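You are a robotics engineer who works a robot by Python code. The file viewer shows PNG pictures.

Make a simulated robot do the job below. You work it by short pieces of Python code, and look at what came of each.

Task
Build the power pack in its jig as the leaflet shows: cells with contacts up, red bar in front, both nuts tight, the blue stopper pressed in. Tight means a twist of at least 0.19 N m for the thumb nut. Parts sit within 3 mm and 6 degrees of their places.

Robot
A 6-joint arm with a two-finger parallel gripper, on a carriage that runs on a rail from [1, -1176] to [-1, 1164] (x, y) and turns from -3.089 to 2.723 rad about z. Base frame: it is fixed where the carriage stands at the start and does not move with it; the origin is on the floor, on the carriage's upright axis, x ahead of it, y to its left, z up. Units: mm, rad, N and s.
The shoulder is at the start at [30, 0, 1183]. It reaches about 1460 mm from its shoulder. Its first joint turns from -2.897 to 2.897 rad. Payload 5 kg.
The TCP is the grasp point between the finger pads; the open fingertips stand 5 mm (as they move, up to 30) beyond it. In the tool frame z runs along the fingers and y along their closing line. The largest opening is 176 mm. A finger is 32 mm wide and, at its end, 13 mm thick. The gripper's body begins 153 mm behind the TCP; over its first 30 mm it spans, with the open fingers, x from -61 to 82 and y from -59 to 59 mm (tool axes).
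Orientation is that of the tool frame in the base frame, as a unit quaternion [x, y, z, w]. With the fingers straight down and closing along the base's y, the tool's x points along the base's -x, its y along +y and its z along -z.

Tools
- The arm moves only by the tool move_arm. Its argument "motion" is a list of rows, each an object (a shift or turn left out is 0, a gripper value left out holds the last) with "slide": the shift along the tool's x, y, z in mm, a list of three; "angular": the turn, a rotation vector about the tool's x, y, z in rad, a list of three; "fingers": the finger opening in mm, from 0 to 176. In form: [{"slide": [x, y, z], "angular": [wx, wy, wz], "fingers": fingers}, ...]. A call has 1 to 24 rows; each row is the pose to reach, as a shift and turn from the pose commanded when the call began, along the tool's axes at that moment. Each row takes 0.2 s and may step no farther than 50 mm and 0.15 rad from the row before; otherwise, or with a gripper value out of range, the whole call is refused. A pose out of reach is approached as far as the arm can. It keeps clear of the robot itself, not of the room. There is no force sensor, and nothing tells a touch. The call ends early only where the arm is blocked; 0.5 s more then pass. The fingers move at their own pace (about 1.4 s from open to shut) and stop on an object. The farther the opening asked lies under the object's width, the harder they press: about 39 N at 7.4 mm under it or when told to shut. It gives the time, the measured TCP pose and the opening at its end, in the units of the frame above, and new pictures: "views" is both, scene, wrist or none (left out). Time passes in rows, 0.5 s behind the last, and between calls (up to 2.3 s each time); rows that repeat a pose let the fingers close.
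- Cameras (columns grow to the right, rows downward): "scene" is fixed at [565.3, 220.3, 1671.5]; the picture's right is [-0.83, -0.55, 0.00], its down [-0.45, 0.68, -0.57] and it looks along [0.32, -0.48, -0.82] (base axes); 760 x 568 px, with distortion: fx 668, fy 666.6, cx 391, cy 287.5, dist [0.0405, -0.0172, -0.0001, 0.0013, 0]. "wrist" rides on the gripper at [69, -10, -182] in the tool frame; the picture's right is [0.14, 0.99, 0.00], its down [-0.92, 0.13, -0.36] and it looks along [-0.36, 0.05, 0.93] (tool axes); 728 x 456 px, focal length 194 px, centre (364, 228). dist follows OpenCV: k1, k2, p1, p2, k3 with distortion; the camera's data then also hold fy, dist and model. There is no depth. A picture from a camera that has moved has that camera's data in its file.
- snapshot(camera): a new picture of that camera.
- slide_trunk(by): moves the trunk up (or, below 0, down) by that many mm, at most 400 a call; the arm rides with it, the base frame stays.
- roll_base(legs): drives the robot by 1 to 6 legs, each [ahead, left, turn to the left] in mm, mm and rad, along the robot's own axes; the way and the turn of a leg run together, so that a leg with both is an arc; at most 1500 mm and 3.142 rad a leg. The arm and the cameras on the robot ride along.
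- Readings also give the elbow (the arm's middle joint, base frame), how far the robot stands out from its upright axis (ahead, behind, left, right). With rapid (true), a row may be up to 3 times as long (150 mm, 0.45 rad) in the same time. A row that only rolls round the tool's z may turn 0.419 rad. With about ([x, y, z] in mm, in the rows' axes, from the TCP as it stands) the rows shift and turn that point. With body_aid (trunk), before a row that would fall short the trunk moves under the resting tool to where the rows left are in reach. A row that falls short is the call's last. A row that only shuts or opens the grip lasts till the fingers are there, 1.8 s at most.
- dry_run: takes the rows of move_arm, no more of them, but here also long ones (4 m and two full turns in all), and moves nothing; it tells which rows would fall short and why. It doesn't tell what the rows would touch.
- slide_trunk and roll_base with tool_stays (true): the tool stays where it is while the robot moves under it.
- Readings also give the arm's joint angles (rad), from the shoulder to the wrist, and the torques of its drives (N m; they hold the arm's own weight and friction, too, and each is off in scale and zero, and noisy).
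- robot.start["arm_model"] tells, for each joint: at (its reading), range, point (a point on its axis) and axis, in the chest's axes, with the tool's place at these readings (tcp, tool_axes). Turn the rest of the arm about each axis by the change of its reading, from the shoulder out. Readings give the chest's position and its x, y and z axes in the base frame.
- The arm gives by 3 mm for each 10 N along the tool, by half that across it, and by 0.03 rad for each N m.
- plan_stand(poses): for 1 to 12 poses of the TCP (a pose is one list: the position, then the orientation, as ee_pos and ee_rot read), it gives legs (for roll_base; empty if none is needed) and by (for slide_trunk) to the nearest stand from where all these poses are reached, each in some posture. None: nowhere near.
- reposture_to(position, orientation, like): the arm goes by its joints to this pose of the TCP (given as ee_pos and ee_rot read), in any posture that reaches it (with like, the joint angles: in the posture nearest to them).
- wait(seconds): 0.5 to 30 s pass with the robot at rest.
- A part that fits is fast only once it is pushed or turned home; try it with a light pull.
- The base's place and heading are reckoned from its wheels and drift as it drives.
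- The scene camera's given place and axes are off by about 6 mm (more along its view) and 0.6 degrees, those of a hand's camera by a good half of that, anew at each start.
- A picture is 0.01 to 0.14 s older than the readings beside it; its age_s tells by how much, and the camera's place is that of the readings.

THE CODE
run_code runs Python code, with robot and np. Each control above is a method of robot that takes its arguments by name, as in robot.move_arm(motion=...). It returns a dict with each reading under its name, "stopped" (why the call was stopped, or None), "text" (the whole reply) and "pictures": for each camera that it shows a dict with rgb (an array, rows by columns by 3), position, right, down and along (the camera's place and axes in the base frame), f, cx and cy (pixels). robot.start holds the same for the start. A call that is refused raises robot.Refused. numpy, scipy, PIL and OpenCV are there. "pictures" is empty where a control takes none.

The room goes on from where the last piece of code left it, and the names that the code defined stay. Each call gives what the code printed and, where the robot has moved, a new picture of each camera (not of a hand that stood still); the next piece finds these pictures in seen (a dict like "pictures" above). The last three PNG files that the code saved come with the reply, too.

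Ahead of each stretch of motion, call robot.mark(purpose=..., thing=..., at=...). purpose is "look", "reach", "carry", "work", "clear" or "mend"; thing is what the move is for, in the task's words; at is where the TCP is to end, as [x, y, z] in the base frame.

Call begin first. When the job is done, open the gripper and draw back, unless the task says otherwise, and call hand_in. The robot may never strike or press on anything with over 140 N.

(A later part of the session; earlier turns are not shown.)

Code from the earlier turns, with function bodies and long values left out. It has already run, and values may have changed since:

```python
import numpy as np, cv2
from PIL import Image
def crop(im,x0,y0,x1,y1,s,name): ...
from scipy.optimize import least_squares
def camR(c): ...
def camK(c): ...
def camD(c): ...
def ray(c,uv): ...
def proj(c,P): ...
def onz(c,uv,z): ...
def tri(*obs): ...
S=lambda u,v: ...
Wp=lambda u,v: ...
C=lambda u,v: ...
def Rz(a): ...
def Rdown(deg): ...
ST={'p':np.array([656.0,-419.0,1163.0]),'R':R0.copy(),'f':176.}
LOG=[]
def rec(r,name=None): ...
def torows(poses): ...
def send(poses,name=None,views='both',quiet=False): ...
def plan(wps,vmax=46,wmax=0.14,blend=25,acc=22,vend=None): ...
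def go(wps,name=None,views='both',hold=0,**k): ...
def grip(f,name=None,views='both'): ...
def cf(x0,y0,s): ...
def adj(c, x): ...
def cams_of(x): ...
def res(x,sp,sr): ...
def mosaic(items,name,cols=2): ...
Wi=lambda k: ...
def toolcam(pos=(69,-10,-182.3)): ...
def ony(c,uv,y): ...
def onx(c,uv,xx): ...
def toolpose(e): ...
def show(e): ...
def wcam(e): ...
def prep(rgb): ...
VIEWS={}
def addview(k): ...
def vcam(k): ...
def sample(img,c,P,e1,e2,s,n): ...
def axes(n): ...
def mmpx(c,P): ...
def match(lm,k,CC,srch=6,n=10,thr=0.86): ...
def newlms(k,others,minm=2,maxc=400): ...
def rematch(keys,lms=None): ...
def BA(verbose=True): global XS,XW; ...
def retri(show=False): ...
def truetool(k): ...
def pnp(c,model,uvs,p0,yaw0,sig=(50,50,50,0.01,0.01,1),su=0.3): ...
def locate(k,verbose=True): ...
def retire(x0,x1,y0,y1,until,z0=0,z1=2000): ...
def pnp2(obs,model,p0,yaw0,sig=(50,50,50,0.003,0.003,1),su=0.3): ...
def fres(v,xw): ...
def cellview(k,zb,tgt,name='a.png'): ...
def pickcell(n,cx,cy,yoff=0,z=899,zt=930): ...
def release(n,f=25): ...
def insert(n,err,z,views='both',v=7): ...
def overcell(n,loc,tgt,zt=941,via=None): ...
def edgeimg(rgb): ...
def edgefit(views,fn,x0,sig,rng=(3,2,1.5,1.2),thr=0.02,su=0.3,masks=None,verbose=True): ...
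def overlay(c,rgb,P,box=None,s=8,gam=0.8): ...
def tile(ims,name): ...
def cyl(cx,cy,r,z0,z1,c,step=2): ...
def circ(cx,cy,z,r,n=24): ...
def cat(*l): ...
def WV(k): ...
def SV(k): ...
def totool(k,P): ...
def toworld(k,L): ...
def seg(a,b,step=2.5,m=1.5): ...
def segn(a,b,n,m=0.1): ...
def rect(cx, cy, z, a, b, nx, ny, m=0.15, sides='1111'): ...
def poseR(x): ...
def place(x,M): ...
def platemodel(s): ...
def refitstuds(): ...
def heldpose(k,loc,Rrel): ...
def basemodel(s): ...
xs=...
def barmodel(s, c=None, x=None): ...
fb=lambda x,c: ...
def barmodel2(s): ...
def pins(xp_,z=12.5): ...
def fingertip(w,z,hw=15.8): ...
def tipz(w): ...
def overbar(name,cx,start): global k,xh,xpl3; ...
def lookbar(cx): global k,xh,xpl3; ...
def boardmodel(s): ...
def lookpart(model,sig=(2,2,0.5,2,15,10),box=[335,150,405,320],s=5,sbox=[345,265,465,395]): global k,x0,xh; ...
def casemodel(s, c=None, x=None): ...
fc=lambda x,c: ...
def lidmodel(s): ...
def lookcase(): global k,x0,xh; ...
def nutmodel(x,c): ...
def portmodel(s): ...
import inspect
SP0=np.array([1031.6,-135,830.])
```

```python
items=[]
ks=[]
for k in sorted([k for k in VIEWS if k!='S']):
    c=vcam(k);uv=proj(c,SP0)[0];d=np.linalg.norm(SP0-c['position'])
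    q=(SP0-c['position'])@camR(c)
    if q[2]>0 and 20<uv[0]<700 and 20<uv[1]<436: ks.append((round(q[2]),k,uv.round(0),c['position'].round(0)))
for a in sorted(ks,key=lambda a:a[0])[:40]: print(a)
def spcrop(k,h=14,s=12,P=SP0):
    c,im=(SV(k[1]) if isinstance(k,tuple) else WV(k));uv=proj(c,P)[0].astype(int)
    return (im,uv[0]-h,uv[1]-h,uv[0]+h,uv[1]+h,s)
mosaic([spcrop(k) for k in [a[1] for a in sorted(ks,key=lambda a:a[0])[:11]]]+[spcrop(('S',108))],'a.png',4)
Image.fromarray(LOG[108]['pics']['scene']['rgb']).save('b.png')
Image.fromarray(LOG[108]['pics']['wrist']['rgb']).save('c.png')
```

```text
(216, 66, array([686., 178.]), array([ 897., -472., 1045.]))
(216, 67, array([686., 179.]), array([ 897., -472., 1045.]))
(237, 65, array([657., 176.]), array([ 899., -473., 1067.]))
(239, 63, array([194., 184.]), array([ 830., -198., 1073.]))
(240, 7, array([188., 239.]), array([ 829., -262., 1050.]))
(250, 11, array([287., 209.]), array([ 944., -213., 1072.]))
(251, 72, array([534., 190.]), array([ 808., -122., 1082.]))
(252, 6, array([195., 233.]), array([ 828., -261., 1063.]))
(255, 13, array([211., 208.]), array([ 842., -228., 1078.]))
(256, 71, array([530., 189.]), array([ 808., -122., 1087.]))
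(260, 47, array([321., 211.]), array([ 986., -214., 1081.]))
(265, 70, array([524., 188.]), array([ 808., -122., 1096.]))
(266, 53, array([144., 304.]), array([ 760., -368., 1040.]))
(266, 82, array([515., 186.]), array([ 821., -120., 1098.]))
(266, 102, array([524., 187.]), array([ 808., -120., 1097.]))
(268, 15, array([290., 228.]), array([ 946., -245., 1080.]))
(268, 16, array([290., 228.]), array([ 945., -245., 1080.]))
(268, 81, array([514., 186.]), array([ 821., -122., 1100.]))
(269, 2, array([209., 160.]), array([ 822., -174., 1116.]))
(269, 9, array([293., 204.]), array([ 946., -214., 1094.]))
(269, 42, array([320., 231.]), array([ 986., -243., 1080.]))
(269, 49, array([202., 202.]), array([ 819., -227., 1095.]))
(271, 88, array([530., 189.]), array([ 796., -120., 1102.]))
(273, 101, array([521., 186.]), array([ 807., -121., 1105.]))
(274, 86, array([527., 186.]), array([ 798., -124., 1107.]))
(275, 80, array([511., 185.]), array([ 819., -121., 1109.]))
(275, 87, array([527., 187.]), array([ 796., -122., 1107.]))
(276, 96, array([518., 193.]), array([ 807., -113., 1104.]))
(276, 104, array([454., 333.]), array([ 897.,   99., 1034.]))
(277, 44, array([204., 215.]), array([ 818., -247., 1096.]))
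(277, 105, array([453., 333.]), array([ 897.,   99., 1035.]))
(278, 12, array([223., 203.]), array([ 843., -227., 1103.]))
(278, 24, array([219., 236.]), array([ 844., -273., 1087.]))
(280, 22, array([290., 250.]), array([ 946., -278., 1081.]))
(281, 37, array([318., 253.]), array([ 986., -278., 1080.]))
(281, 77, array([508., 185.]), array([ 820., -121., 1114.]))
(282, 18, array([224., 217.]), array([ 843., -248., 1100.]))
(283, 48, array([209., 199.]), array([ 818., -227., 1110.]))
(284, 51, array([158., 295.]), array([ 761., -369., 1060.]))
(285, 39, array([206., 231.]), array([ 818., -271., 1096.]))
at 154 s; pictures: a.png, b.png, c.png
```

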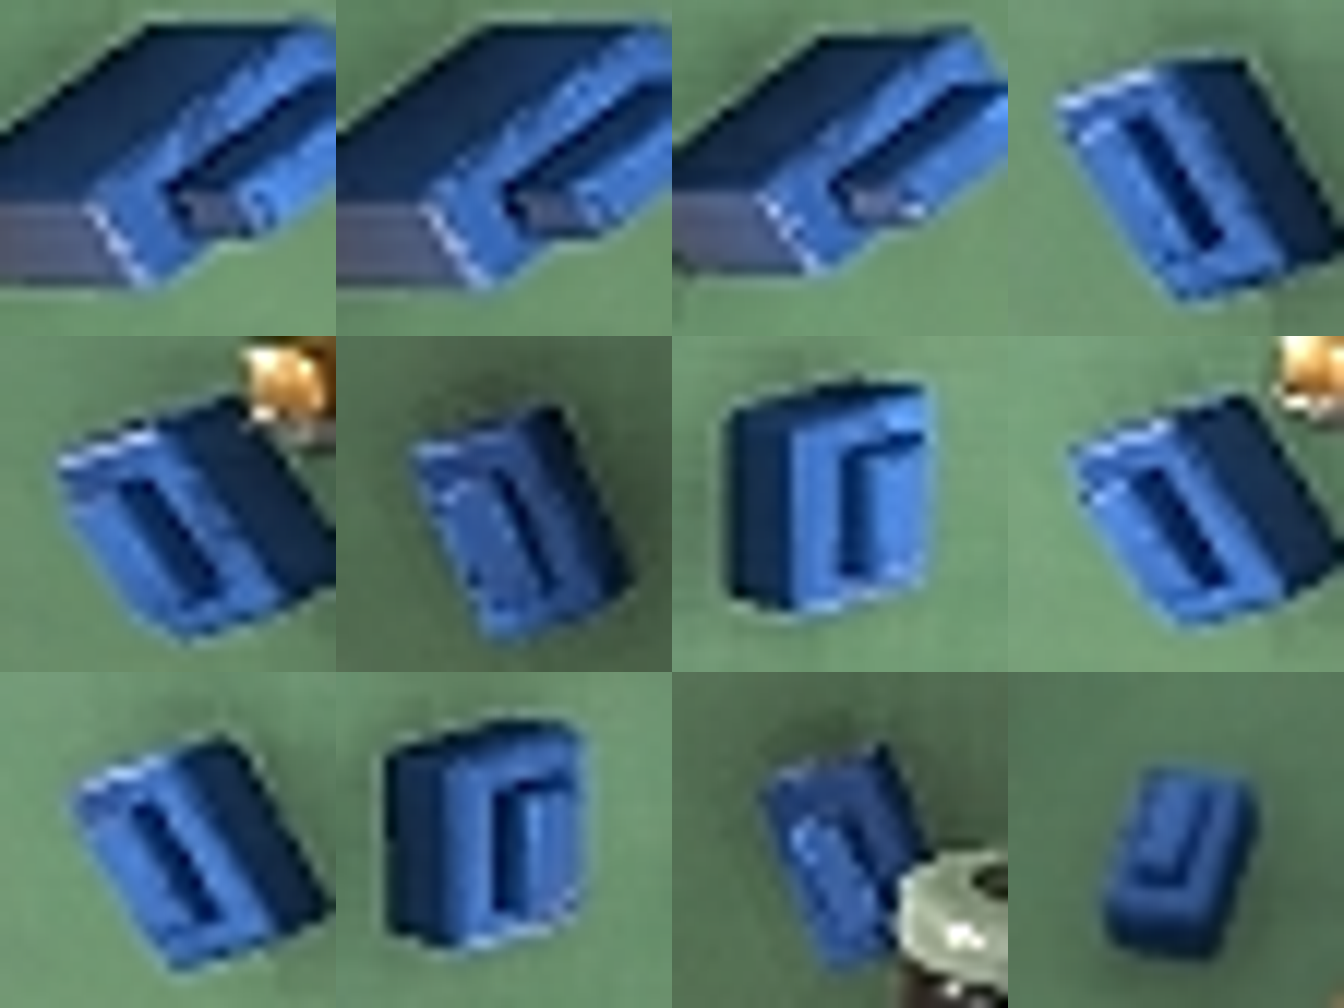

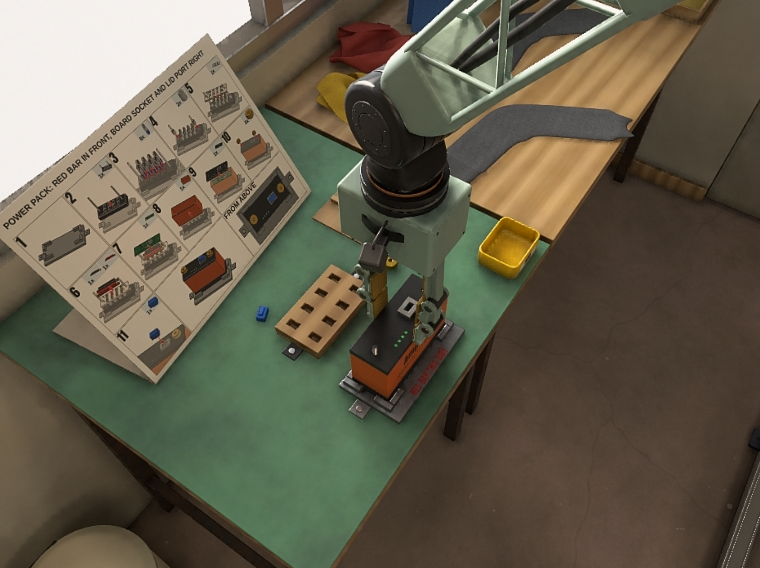

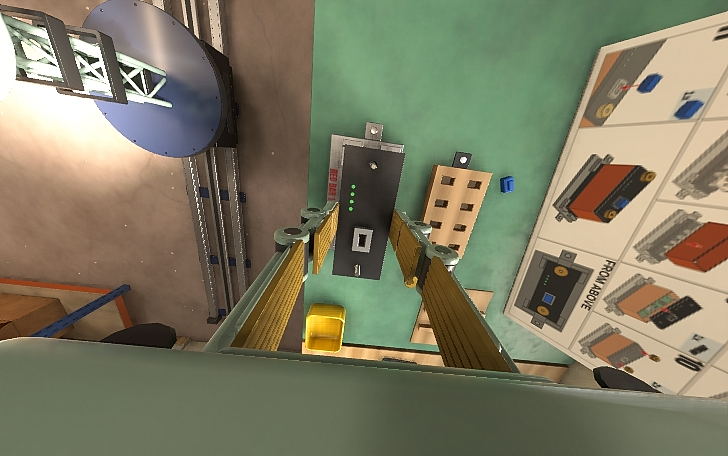

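```python
def boxedges(x0,x1,y0,y1,z0,z1,campos,n=5,bottom=True,m=0.2):
    # visible edges of a box (local frame), campos in the local frame
    vis={('x',1):campos[0]>x1,('x',0):campos[0]<x0,('y',1):campos[1]>y1,('y',0):campos[1]<y0,('z',1):campos[2]>z1,('z',0):campos[2]<z0}
    X=[x0,x1];Y=[y0,y1];Z=[z0,z1];L=[]
    for i in (0,1):
        for j in (0,1):
            if vis[('x',i)] or vis[('y',j)]: L.append(segn([X[i],Y[j],z0],[X[i],Y[j],z1],3,m))
            if (vis[('x',i)] or vis[('z',j)]) and (bottom or j): L.append(segn([X[i],y0,Z[j]],[X[i],y1,Z[j]],n,m))
            if (vis[('y',i)] or vis[('z',j)]) and (bottom or j): L.append(segn([x0,Y[i],Z[j]],[x1,Y[i],Z[j]],3,m))
    return cat(*L)
def stopmodel(x,c):
    # x: cx,cy,yaw,a,b,h1,a2,b2,h2,z0
    R=Rz(np.radians(x[2]));o=np.array([x[0],x[1],x[9]]);cp=R.T@(c['position']-o)
    # visibility fixed by the far camera position
    M=cat(boxedges(-x[3],x[3],-x[4],x[4],0,x[5],cp),boxedges(-x[6],x[6],-x[7],x[7],x[5],x[5]+x[8],cp))
    return M[0]@R.T+o,M[1]@R.T
vk=[67,65,63,7,72,71,102,53,104,82]
views=[WV(k) for k in vk]+[SV(108)]
x0=[1031.6,-135,-15,7,11,10,3,7,5,822]
ims=[overlay(c,r,stopmodel(np.array(x0,float),c)[0],s=9) for c,r in views]
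tile(ims[:4],'a.png');tile(ims[4:],'b.png')
mosaic([(Wi(108),570,30,728,140,7),(Wi(108),500,150,680,340,4)],'c.png',2)
```

```text
at 154 s; pictures: a.png
```

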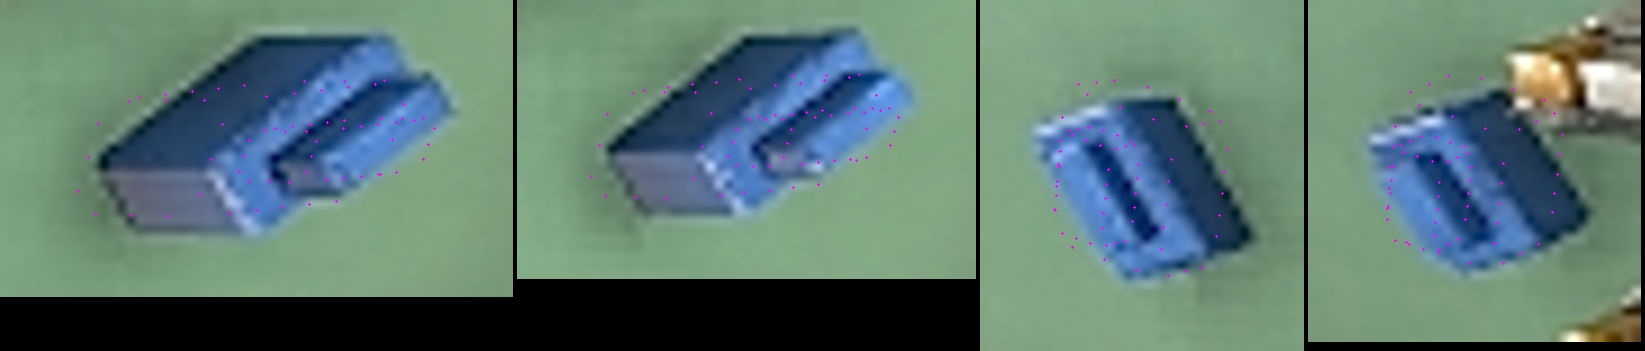

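```python
for yw in (-35,-28,-22):
    xs=edgefit(views,stopmodel,[1031.6,-135,yw,6,11,12,3,7,5,822],[3,3,10,2,2,3,1,1,2,0.7],rng=(3,2,1.5,1.2,1))
ims=[overlay(c,r,stopmodel(xs,c)[0],s=9) for c,r in views]
tile(ims[:4],'s1.png');tile(ims[4:],'s2.png')
mosaic([(Wi(108),570,30,728,140,6),(Wi(108),500,150,680,340,4)],'s3.png',2)
```

```text
fit [1030.038 -133.688  -30.118    5.942   10.783   10.889    4.419    6.255    3.04   823.273] sd [0.073 0.06  0.532 0.075 0.099 0.254 0.075 0.088 0.162 0.237] n [43, 41, 43, 42, 39, 45, 38, 42, 37, 41, 45] med 0.55
  fit [1030.435 -133.783  -24.776    4.348   11.473   10.659    3.73     6.848    2.48   823.674] sd [0.083 0.061 0.535 0.084 0.094 0.227 0.08  0.084 0.157 0.216] n [39, 40, 45, 41, 44, 44, 43, 46, 35, 43, 44] med 0.55
Traceback (most recent call last):
  File "code83", line 2, in <module>
    xs=edgefit(views,stopmodel,[1031.6,-135,yw,6,11,12,3,7,5,822],[3,3,10,2,2,3,1,1,2,0.7],rng=(3,2,1.5,1.2,1))
  File "code37", line 28, in edgefit
    o=least_squares(rs,x,x_scale=np.minimum(np.array(sig),1));x=o.x
  File "code37", line 26, in rs
    q=((proj(c,fn(x,c)[0])[ok]-u)*n).sum(1)/su;r.append(np.sign(q)*np.sqrt(2*np.log1p(q*q/2))*0.6)
        ~~~~~~~~~~~~~~~~~~^^^^
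IndexError: boolean index did not match indexed array along axis 0; size of axis is 66 but size of corresponding boolean axis is 50
at 154 s; pictures: none, as the robot has not moved
```

```python
def zc(k,P=SP0,h=22,s=14):
    c,im=(SV(k[1]) if isinstance(k,tuple) else WV(k));uv=proj(c,P)[0].astype(int);x0,y0=uv[0]-h+ (4 if k in (65,67) else 0),uv[1]-16
    print(k,x0,y0)
    return (im,x0,y0,x0+2*h,y0+32,s)
mosaic([zc(k) for k in (67,63,72,53,104,('S',108))],'s4.png',2)
mosaic([(Wi(108),570,30,728,140,6),(Wi(108),500,150,680,340,4)],'s3.png',2)
```

```text
67 667 162
63 172 168
72 511 173
53 121 288
104 431 317
('S', 108) 240 296
at 154 s; pictures: s4.png, s3.png
```

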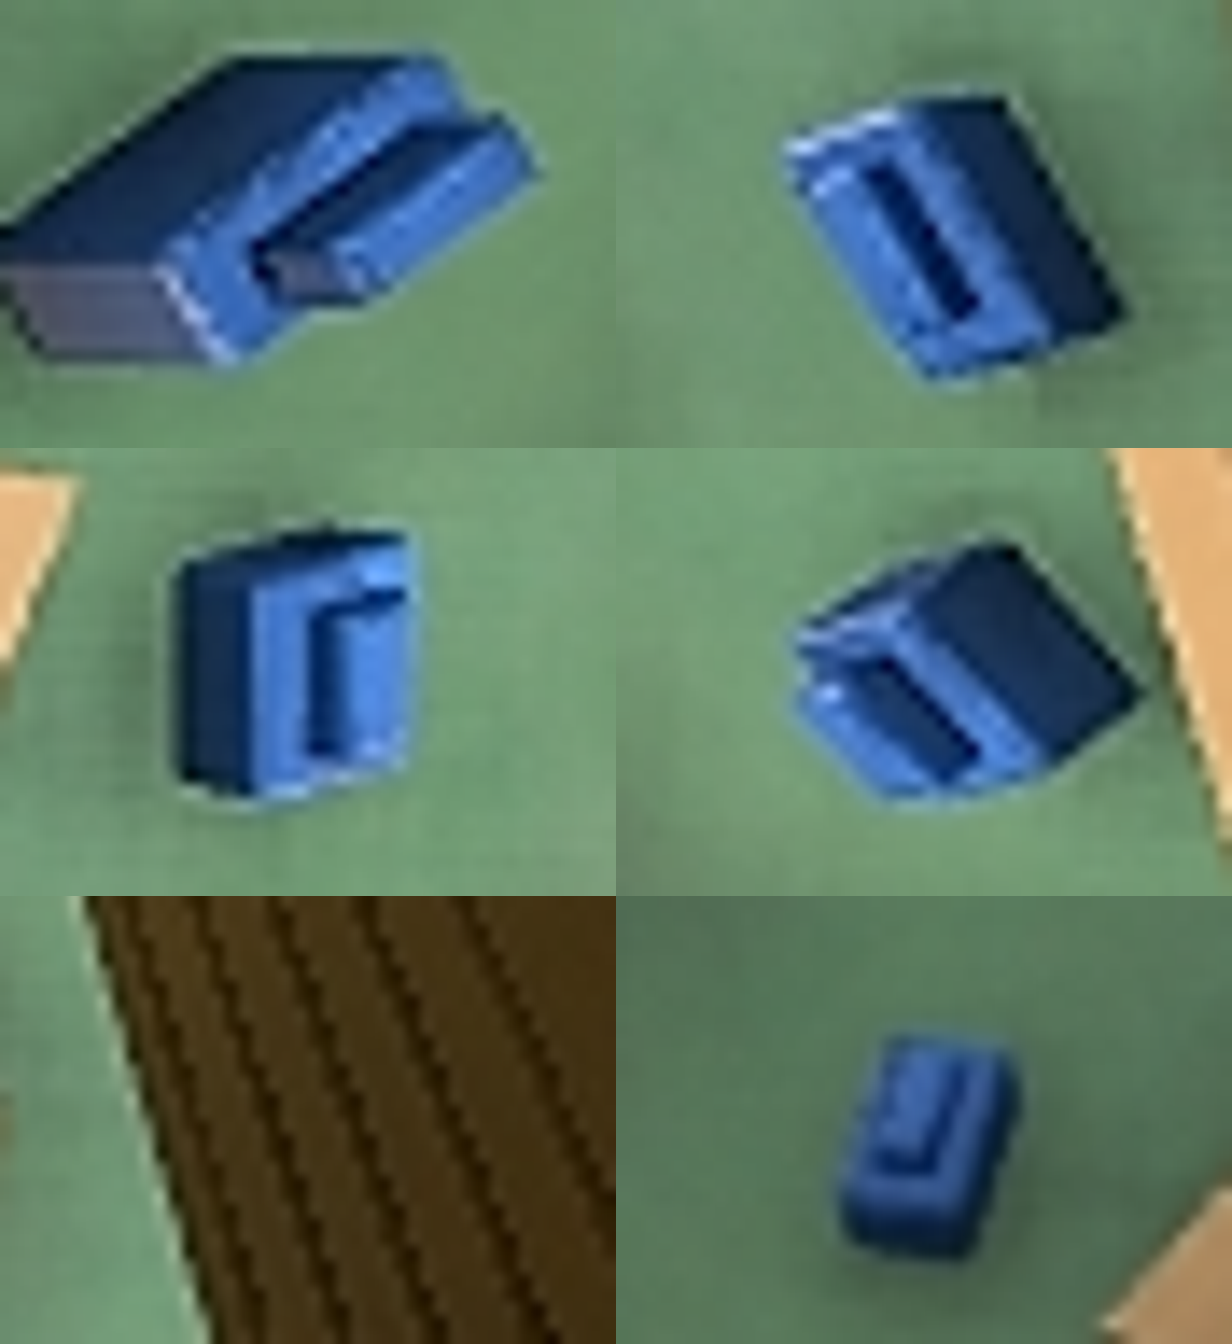

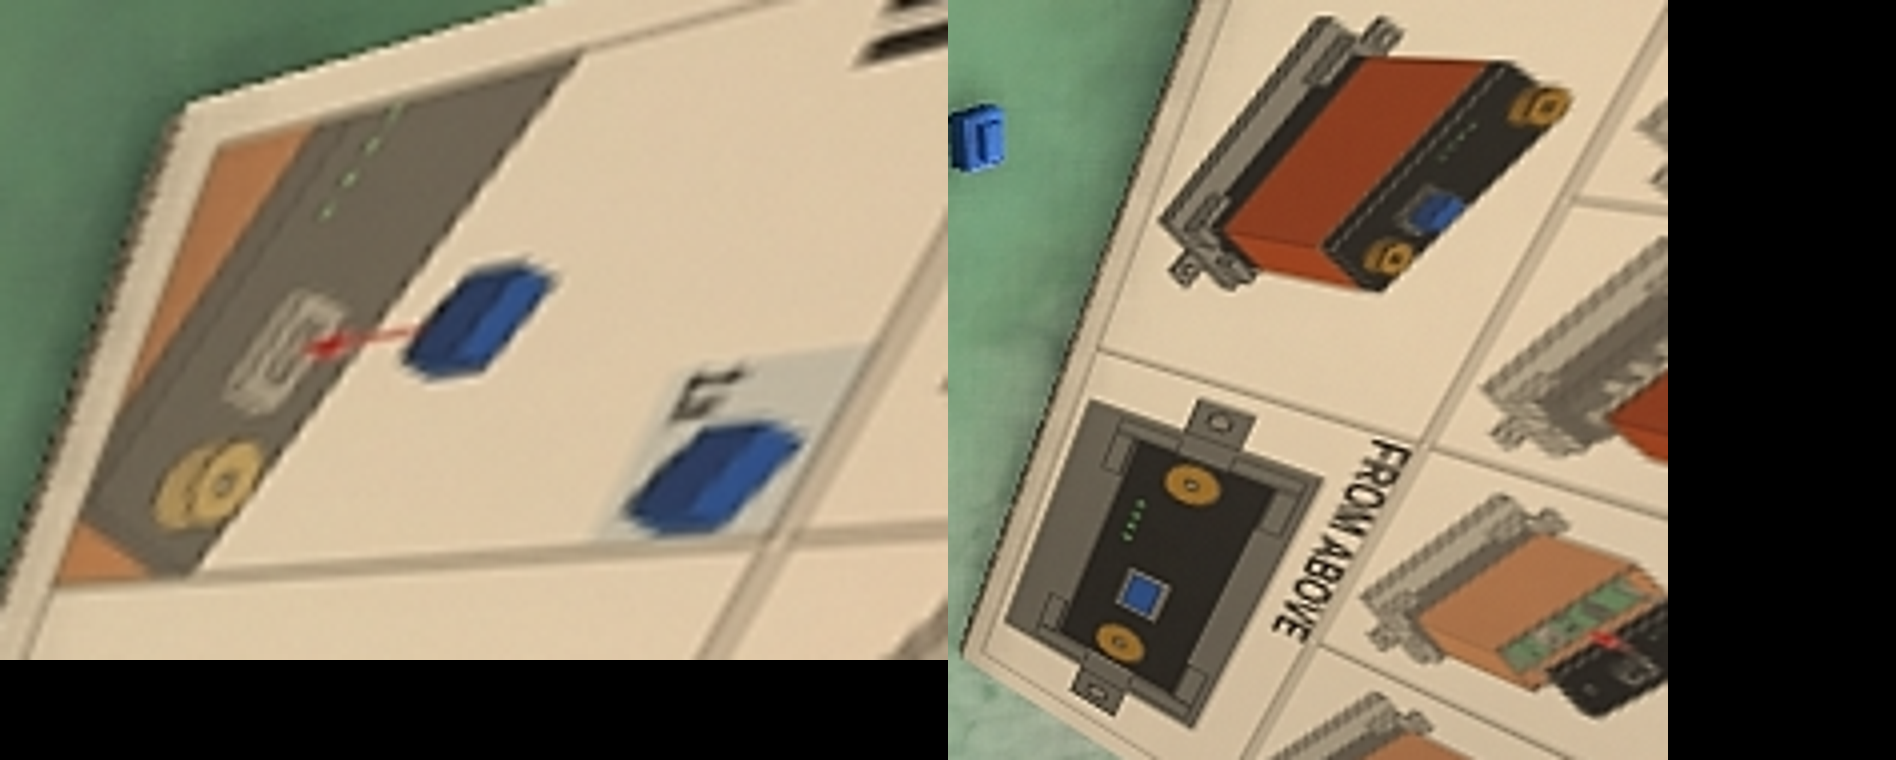

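```python
obs=[]
def ad(k,org,off,l):
    c=vcam(k)
    for key,u in l: obs.append((c,key,np.array(org)+(np.array(u)-off)/14.))
ad(67,(667,162),(0,0),[(('b',1,-1),(42,360)),(('t',1,-1),(232,365)),(('t',-1,-1),(155,262)),(('t',-1,1),(432,55)),(('b',-1,1),(232,58)),(('p',-1,-1),(330,252)),(('p',1,-1),(368,302)),(('p',-1,1),(505,118)),(('p',1,1),(540,175)),(('q',-1,-1),(248,250))])
ad(63,(172,168),(616,0),[(('b',-1,-1),(1003,95)),(('b',-1,1),(1128,318)),(('t',-1,-1),(900,103)),(('t',-1,1),(1055,345)),(('t',1,-1),(780,150)),(('t',1,1),(930,382)),(('q',-1,-1),(895,160)),(('q',-1,1),(985,310))])
ad(72,(511,173),(0,448),[(('b',-1,1),(175,570)),(('b',-1,-1),(178,783)),(('t',-1,1),(252,578)),(('t',-1,-1),(250,803)),(('t',1,1),(415,535)),(('q',-1,1),(308,612)),(('q',-1,-1),(306,755)),(('p',-1,1),(345,620))])
ad(53,(121,288),(616,448),[(('b',-1,-1),(1003,538)),(('b',-1,1),(1143,693)),(('t',-1,1),(1040,772)),(('t',-1,-1),(905,605)),(('t',1,-1),(795,640)),(('q',-1,-1),(890,655)),(('q',-1,1),(985,755))])
ad('S',(240,296),(616,896),[(('t',1,1),(838,1195)),(('t',-1,1),(975,1215)),(('t',-1,-1),(1022,1050)),(('b',1,1),(843,1240)),(('b',-1,1),(968,1262))])
def sp(x,key):
    t,i,j=key
    l={'b':[i*x[3],j*x[4],0],'t':[i*x[3],j*x[4],x[5]],'q':[i*x[6],j*x[7],x[5]],'p':[i*x[6],j*x[7],x[5]+x[8]]}[t]
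    return Rz(np.radians(x[2]))@np.array(l)+[x[0],x[1],x[9]]
def rs(x): return np.concatenate([proj(c,sp(x,k))[0]-u for c,k,u in obs]+[[(x[9]-822)*0.5]])
o=least_squares(rs,[1031,-134,-25,6,11,11,3,7,4,822]);print(o.x.round(2),np.abs(o.fun).max(),o.fun.std());xs0=o.x
cps={}
def stopmodel(x,c):
    R=Rz(np.radians(x[2]));o=np.array([x[0],x[1],x[9]]);cp=Rz(np.radians(xs0[2])).T@(c['position']-np.r_[xs0[:2],822])*100
    M=cat(boxedges(-x[3],x[3],-x[4],x[4],0,x[5],cp),boxedges(-x[6],x[6],-x[7],x[7],x[5],x[5]+x[8],cp))
    return M[0]@R.T+o,M[1]@R.T
vk=[67,65,63,7,72,71,102,53,82]
views=[WV(k) for k in vk]+[SV(108)]
xs=edgefit(views,stopmodel,xs0,[1,1,3,1,1,1,1,1,1,0.7],rng=(1.2,1,0.8))
ims=[overlay(c,r,stopmodel(xs,c)[0],s=9) for c,r in views]
tile(ims[:4],'s1.png');tile(ims[4:],'s2.png')
```

```text
[1030.31 -133.98   24.97    6.58   10.56    9.71    2.59    6.61    4.86  823.02] 1.2724509385471379 0.3783480876641089
  fit [1030.371 -133.865   24.948    6.697   10.717    9.848    2.881    6.863    4.75   822.91 ] sd [0.066 0.055 0.513 0.082 0.065 0.144 0.065 0.064 0.101 0.131] n [56, 61, 63, 63, 61, 63, 62, 59, 60, 58] med 0.38
at 154 s; pictures: s1.png, s2.png
```

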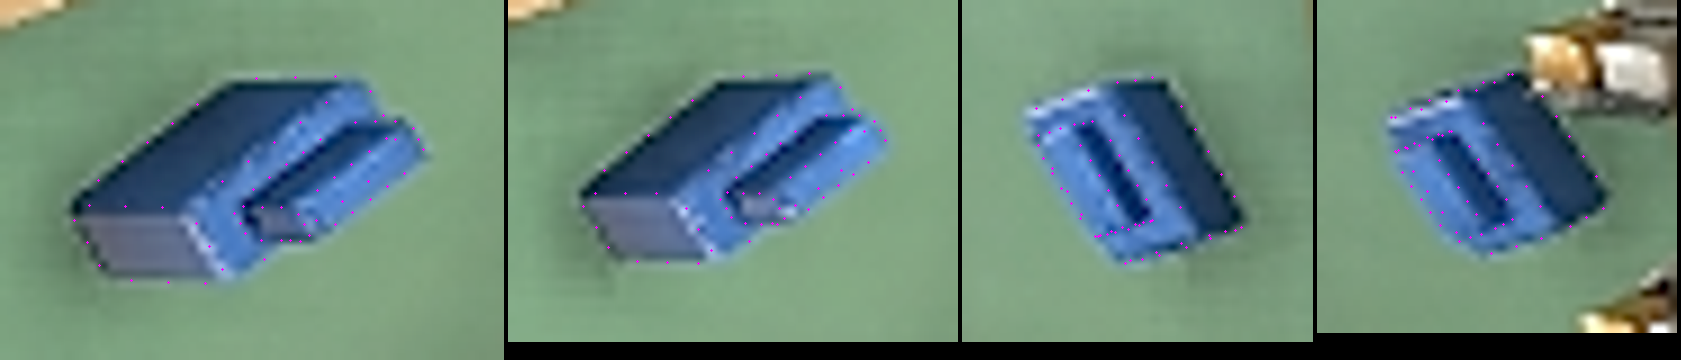

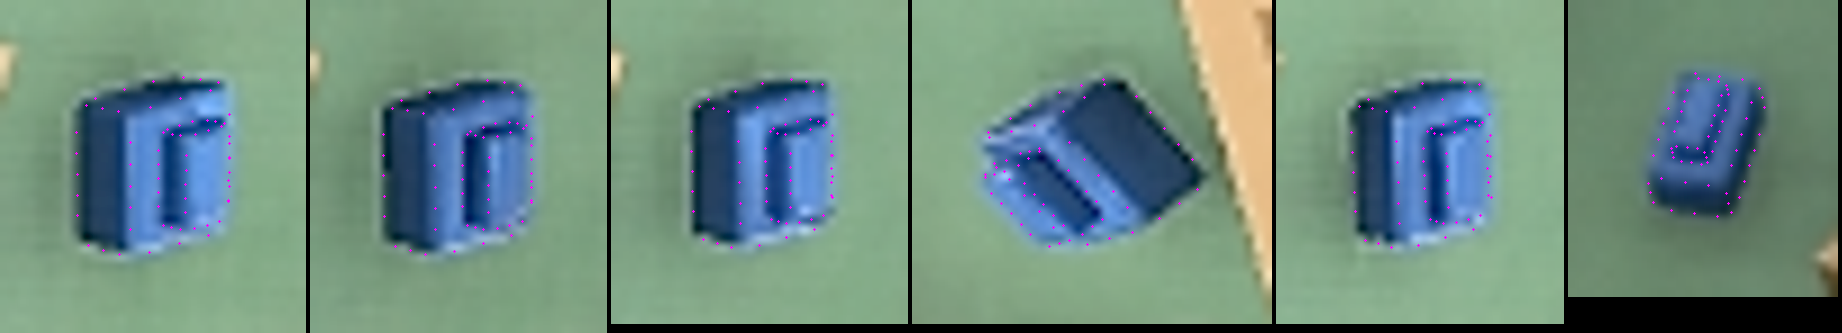

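```python
N1=np.array([923.6,-323,829.]);N2=np.array([850.2,-313,829.])
for N,nm in ((N1,'n1.png'),(N2,'n2.png')):
    ks=[]
    for k in sorted([k for k in VIEWS if k!='S']):
        if nm=='n2.png' and k<84: continue
        c=vcam(k);uv=proj(c,N)[0];q=(N-c['position'])@camR(c)
        if q[2]>0 and 20<uv[0]<700 and 20<uv[1]<330: ks.append((round(q[2]),k))
    ks=[k for _,k in sorted(ks)];print(ks)
    ks=ks[:23]
    mosaic([spcrop(k,20,6,N) for k in ks]+[spcrop(('S',104),20,6,N)],nm,6)
```

```text
[7, 79, 11, 85, 76, 6, 13, 47, 66, 67, 53, 15, 16, 9, 42, 49, 74, 44, 12, 24, 22, 37, 18, 48, 51, 39, 56, 65, 29, 43, 27, 17, 34, 32, 38, 23, 28, 33, 92, 62, 60, 61, 90, 58, 55, 54, 72, 71, 70, 102, 82, 81, 1, 88, 86, 101, 96, 80, 87, 77, 108, 69, 95, 107, 94, 68, 100, 106, 93, 0]
[85, 92, 90, 102, 88, 86, 101, 96, 87, 108, 95, 107, 94, 100, 106, 93]
at 154 s; pictures: n1.png, n2.png
```

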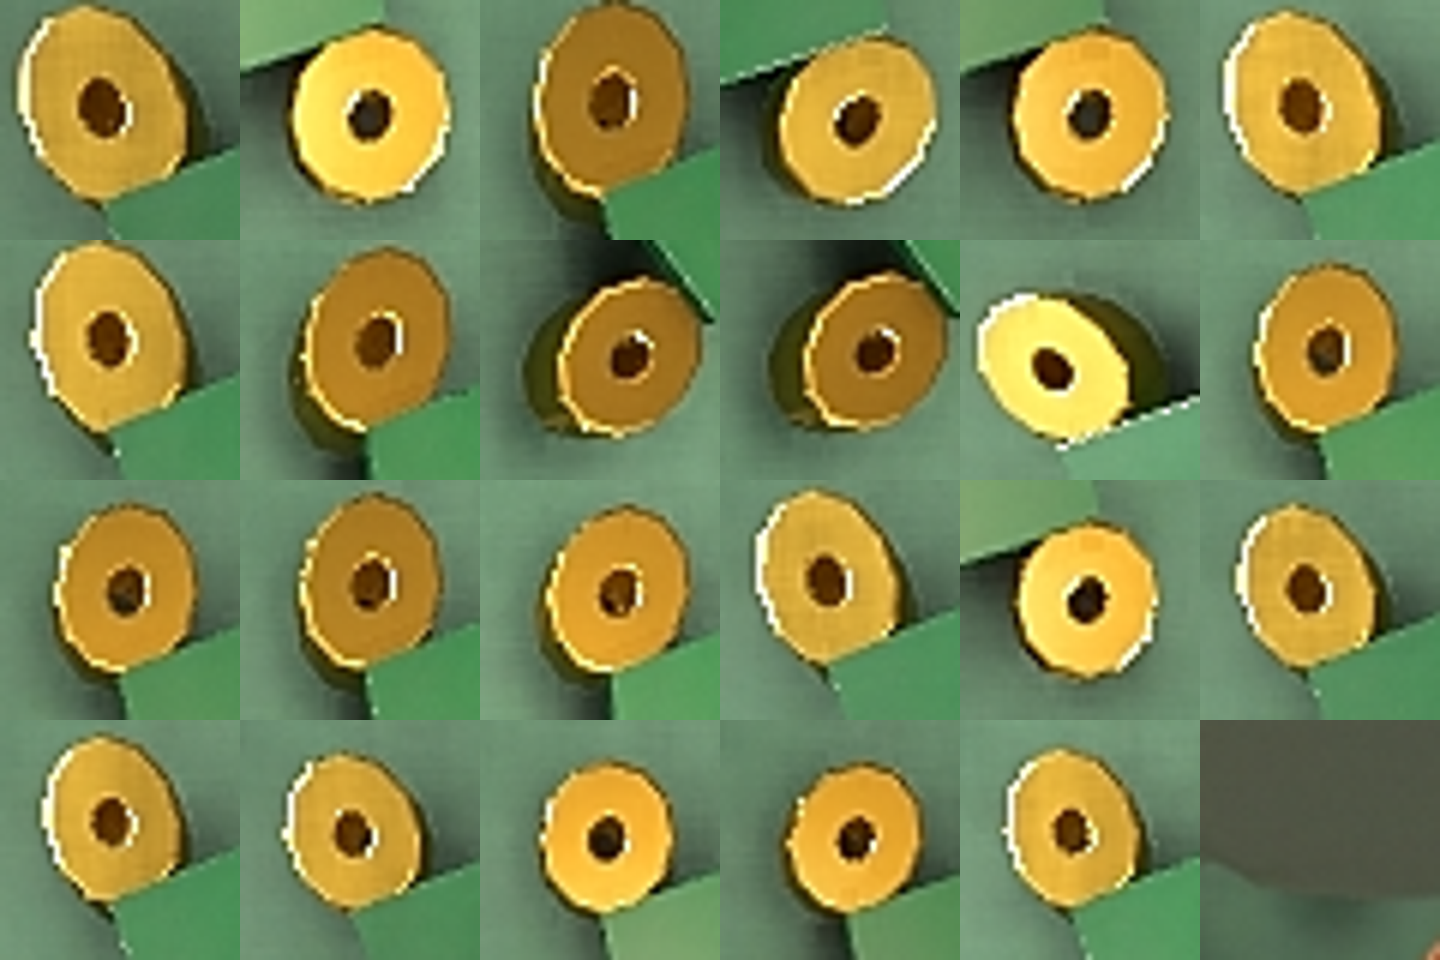

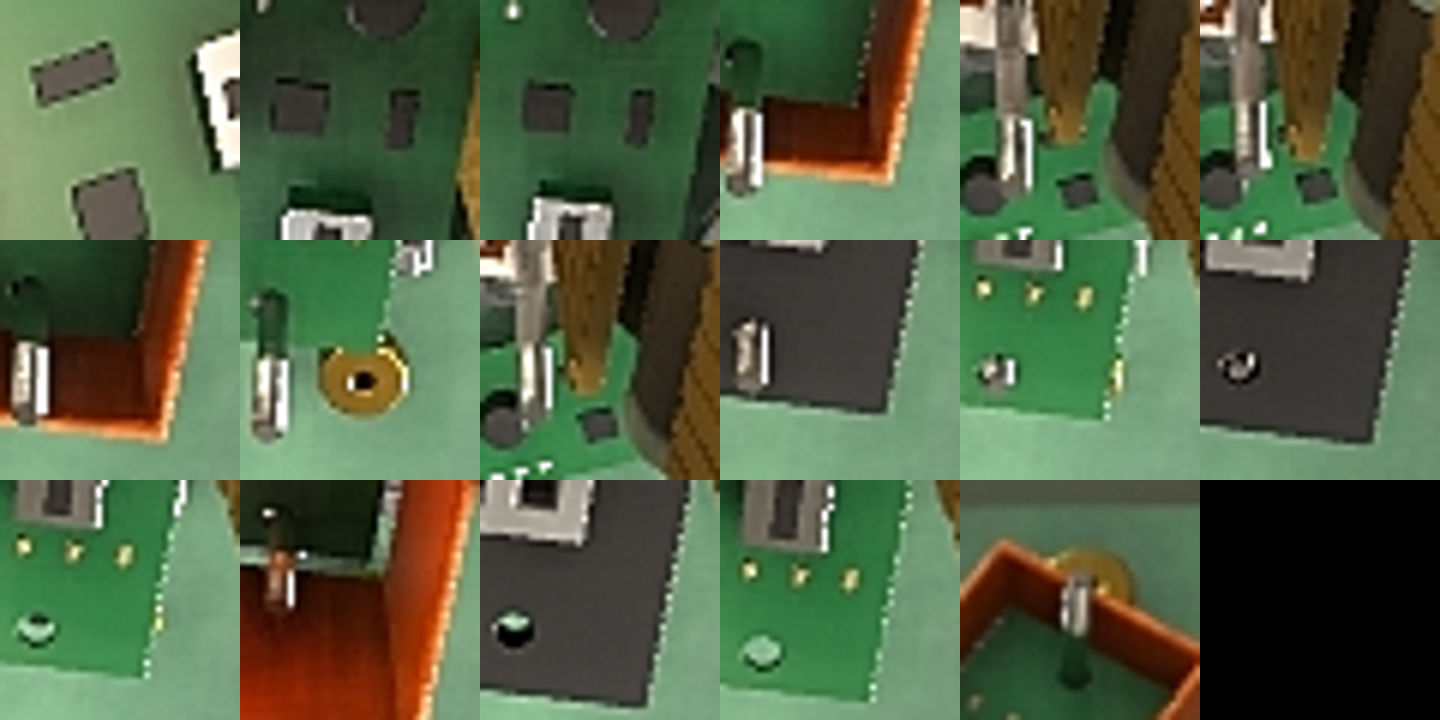

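```python
def g(im,gam=0.55): return (255*(im/255.)**gam).astype(np.uint8)
items=[]
for k in (67,65,53,51,7,0,1,2,3):
    it=spcrop(k,22,9,N1);items.append((g(it[0]),)+it[1:])
for k in (96,93,104):
    it=spcrop(k,22,9,N2);items.append((g(it[0]),)+it[1:])
mosaic(items,'n3.png',4)
items=[]
for k in range(84,109):
    if 'scene' in LOG[k]['pics']:
        it=spcrop(('S',k),45,3,(N1+N2)/2);items.append((g(it[0],0.7),)+it[1:]);print(k,end=' ')
mosaic(items,'n4.png',6)
```

```text
85 86 87 88 90 92 93 94 95 96 98 99 100 101 102 104 105 106 107 108
at 154 s; pictures: n3.png, n4.png
```

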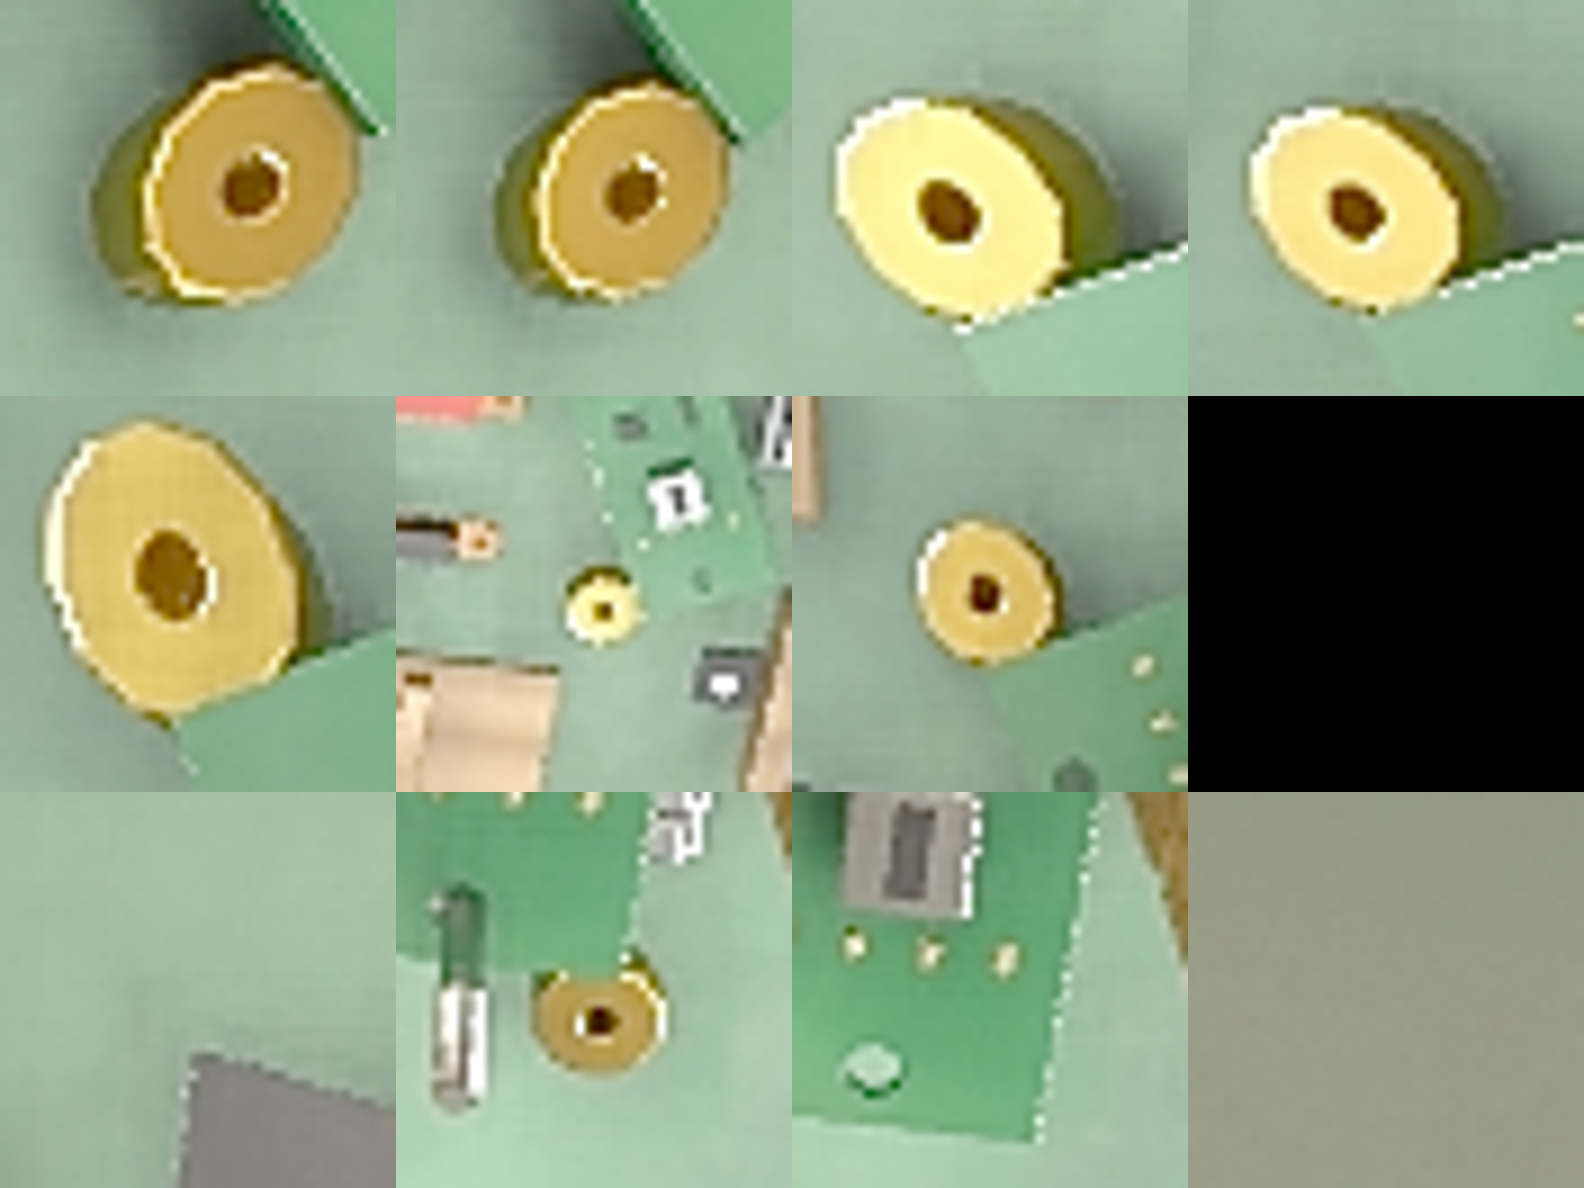

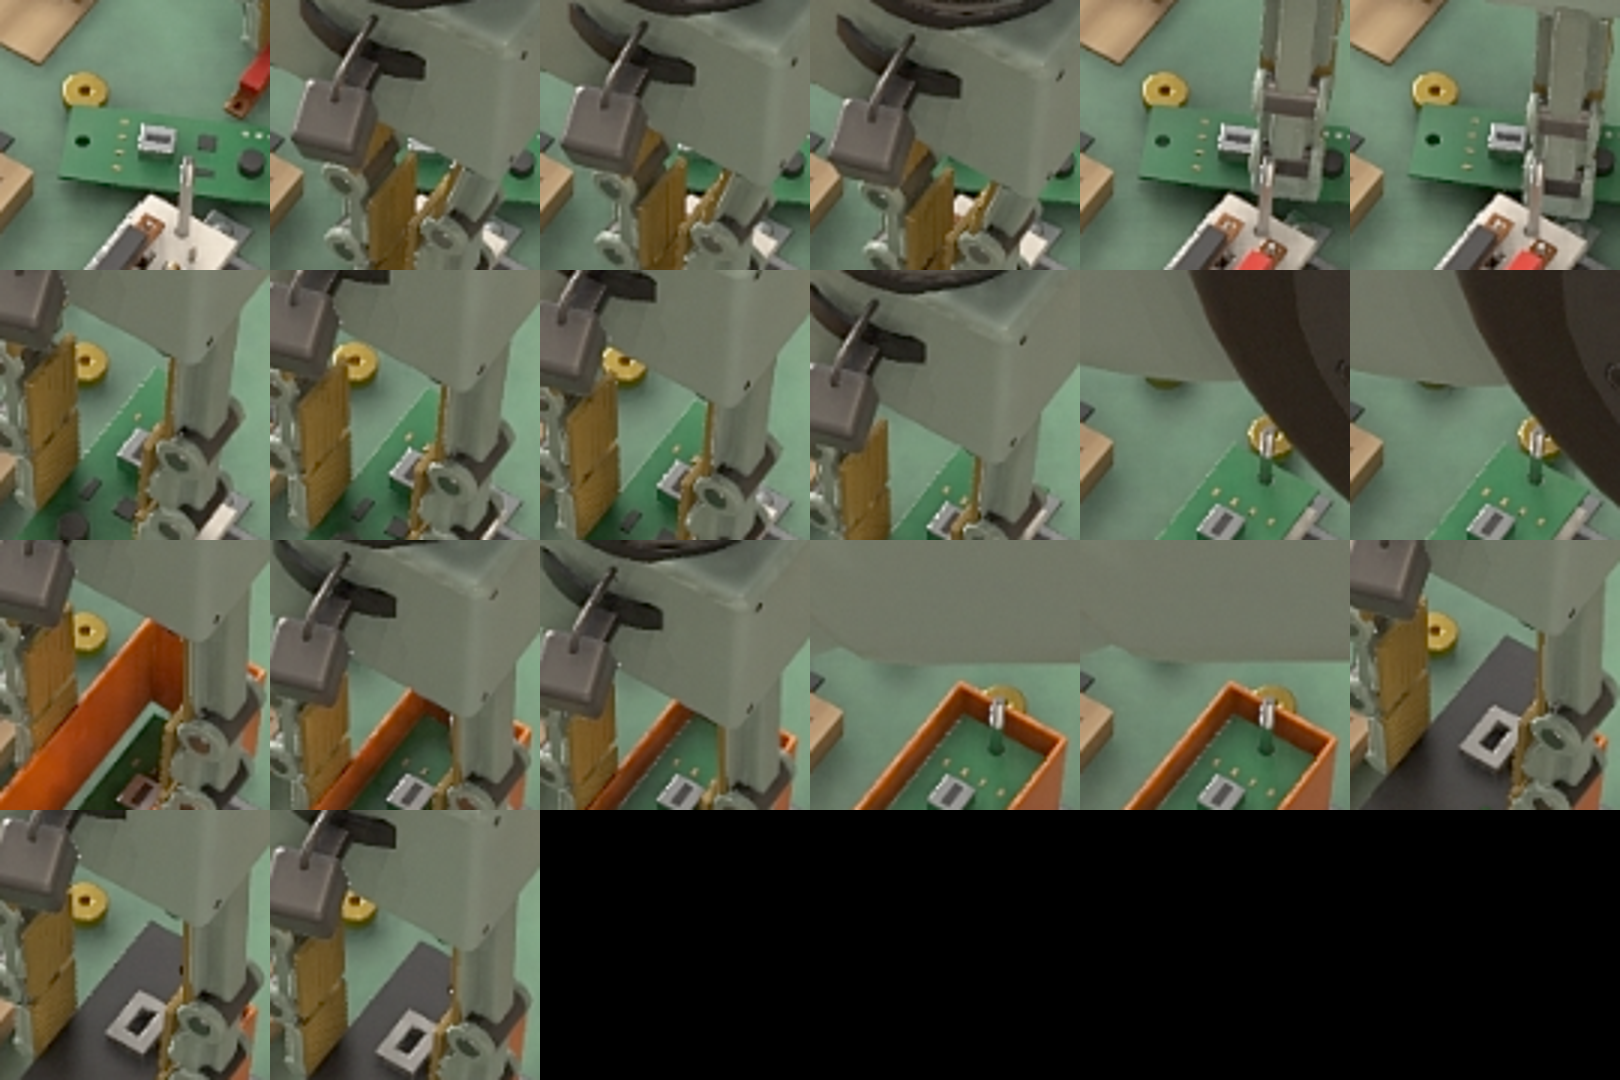

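```python
A,_=tri((vcam(108),(570+232/6,30+483/6)),(vcam('S'),(175,332)))
print(A,_)
Image.fromarray(Wi(104)).resize((1456,912),Image.BICUBIC).save('l1.png')
crop(LOG[108]['pics']['scene']['rgb'],100,90,320,390,5,'l2.png')
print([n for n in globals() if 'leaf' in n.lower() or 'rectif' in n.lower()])
```

```text
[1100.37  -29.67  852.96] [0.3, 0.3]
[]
at 154 s; pictures: l1.png, l2.png
```

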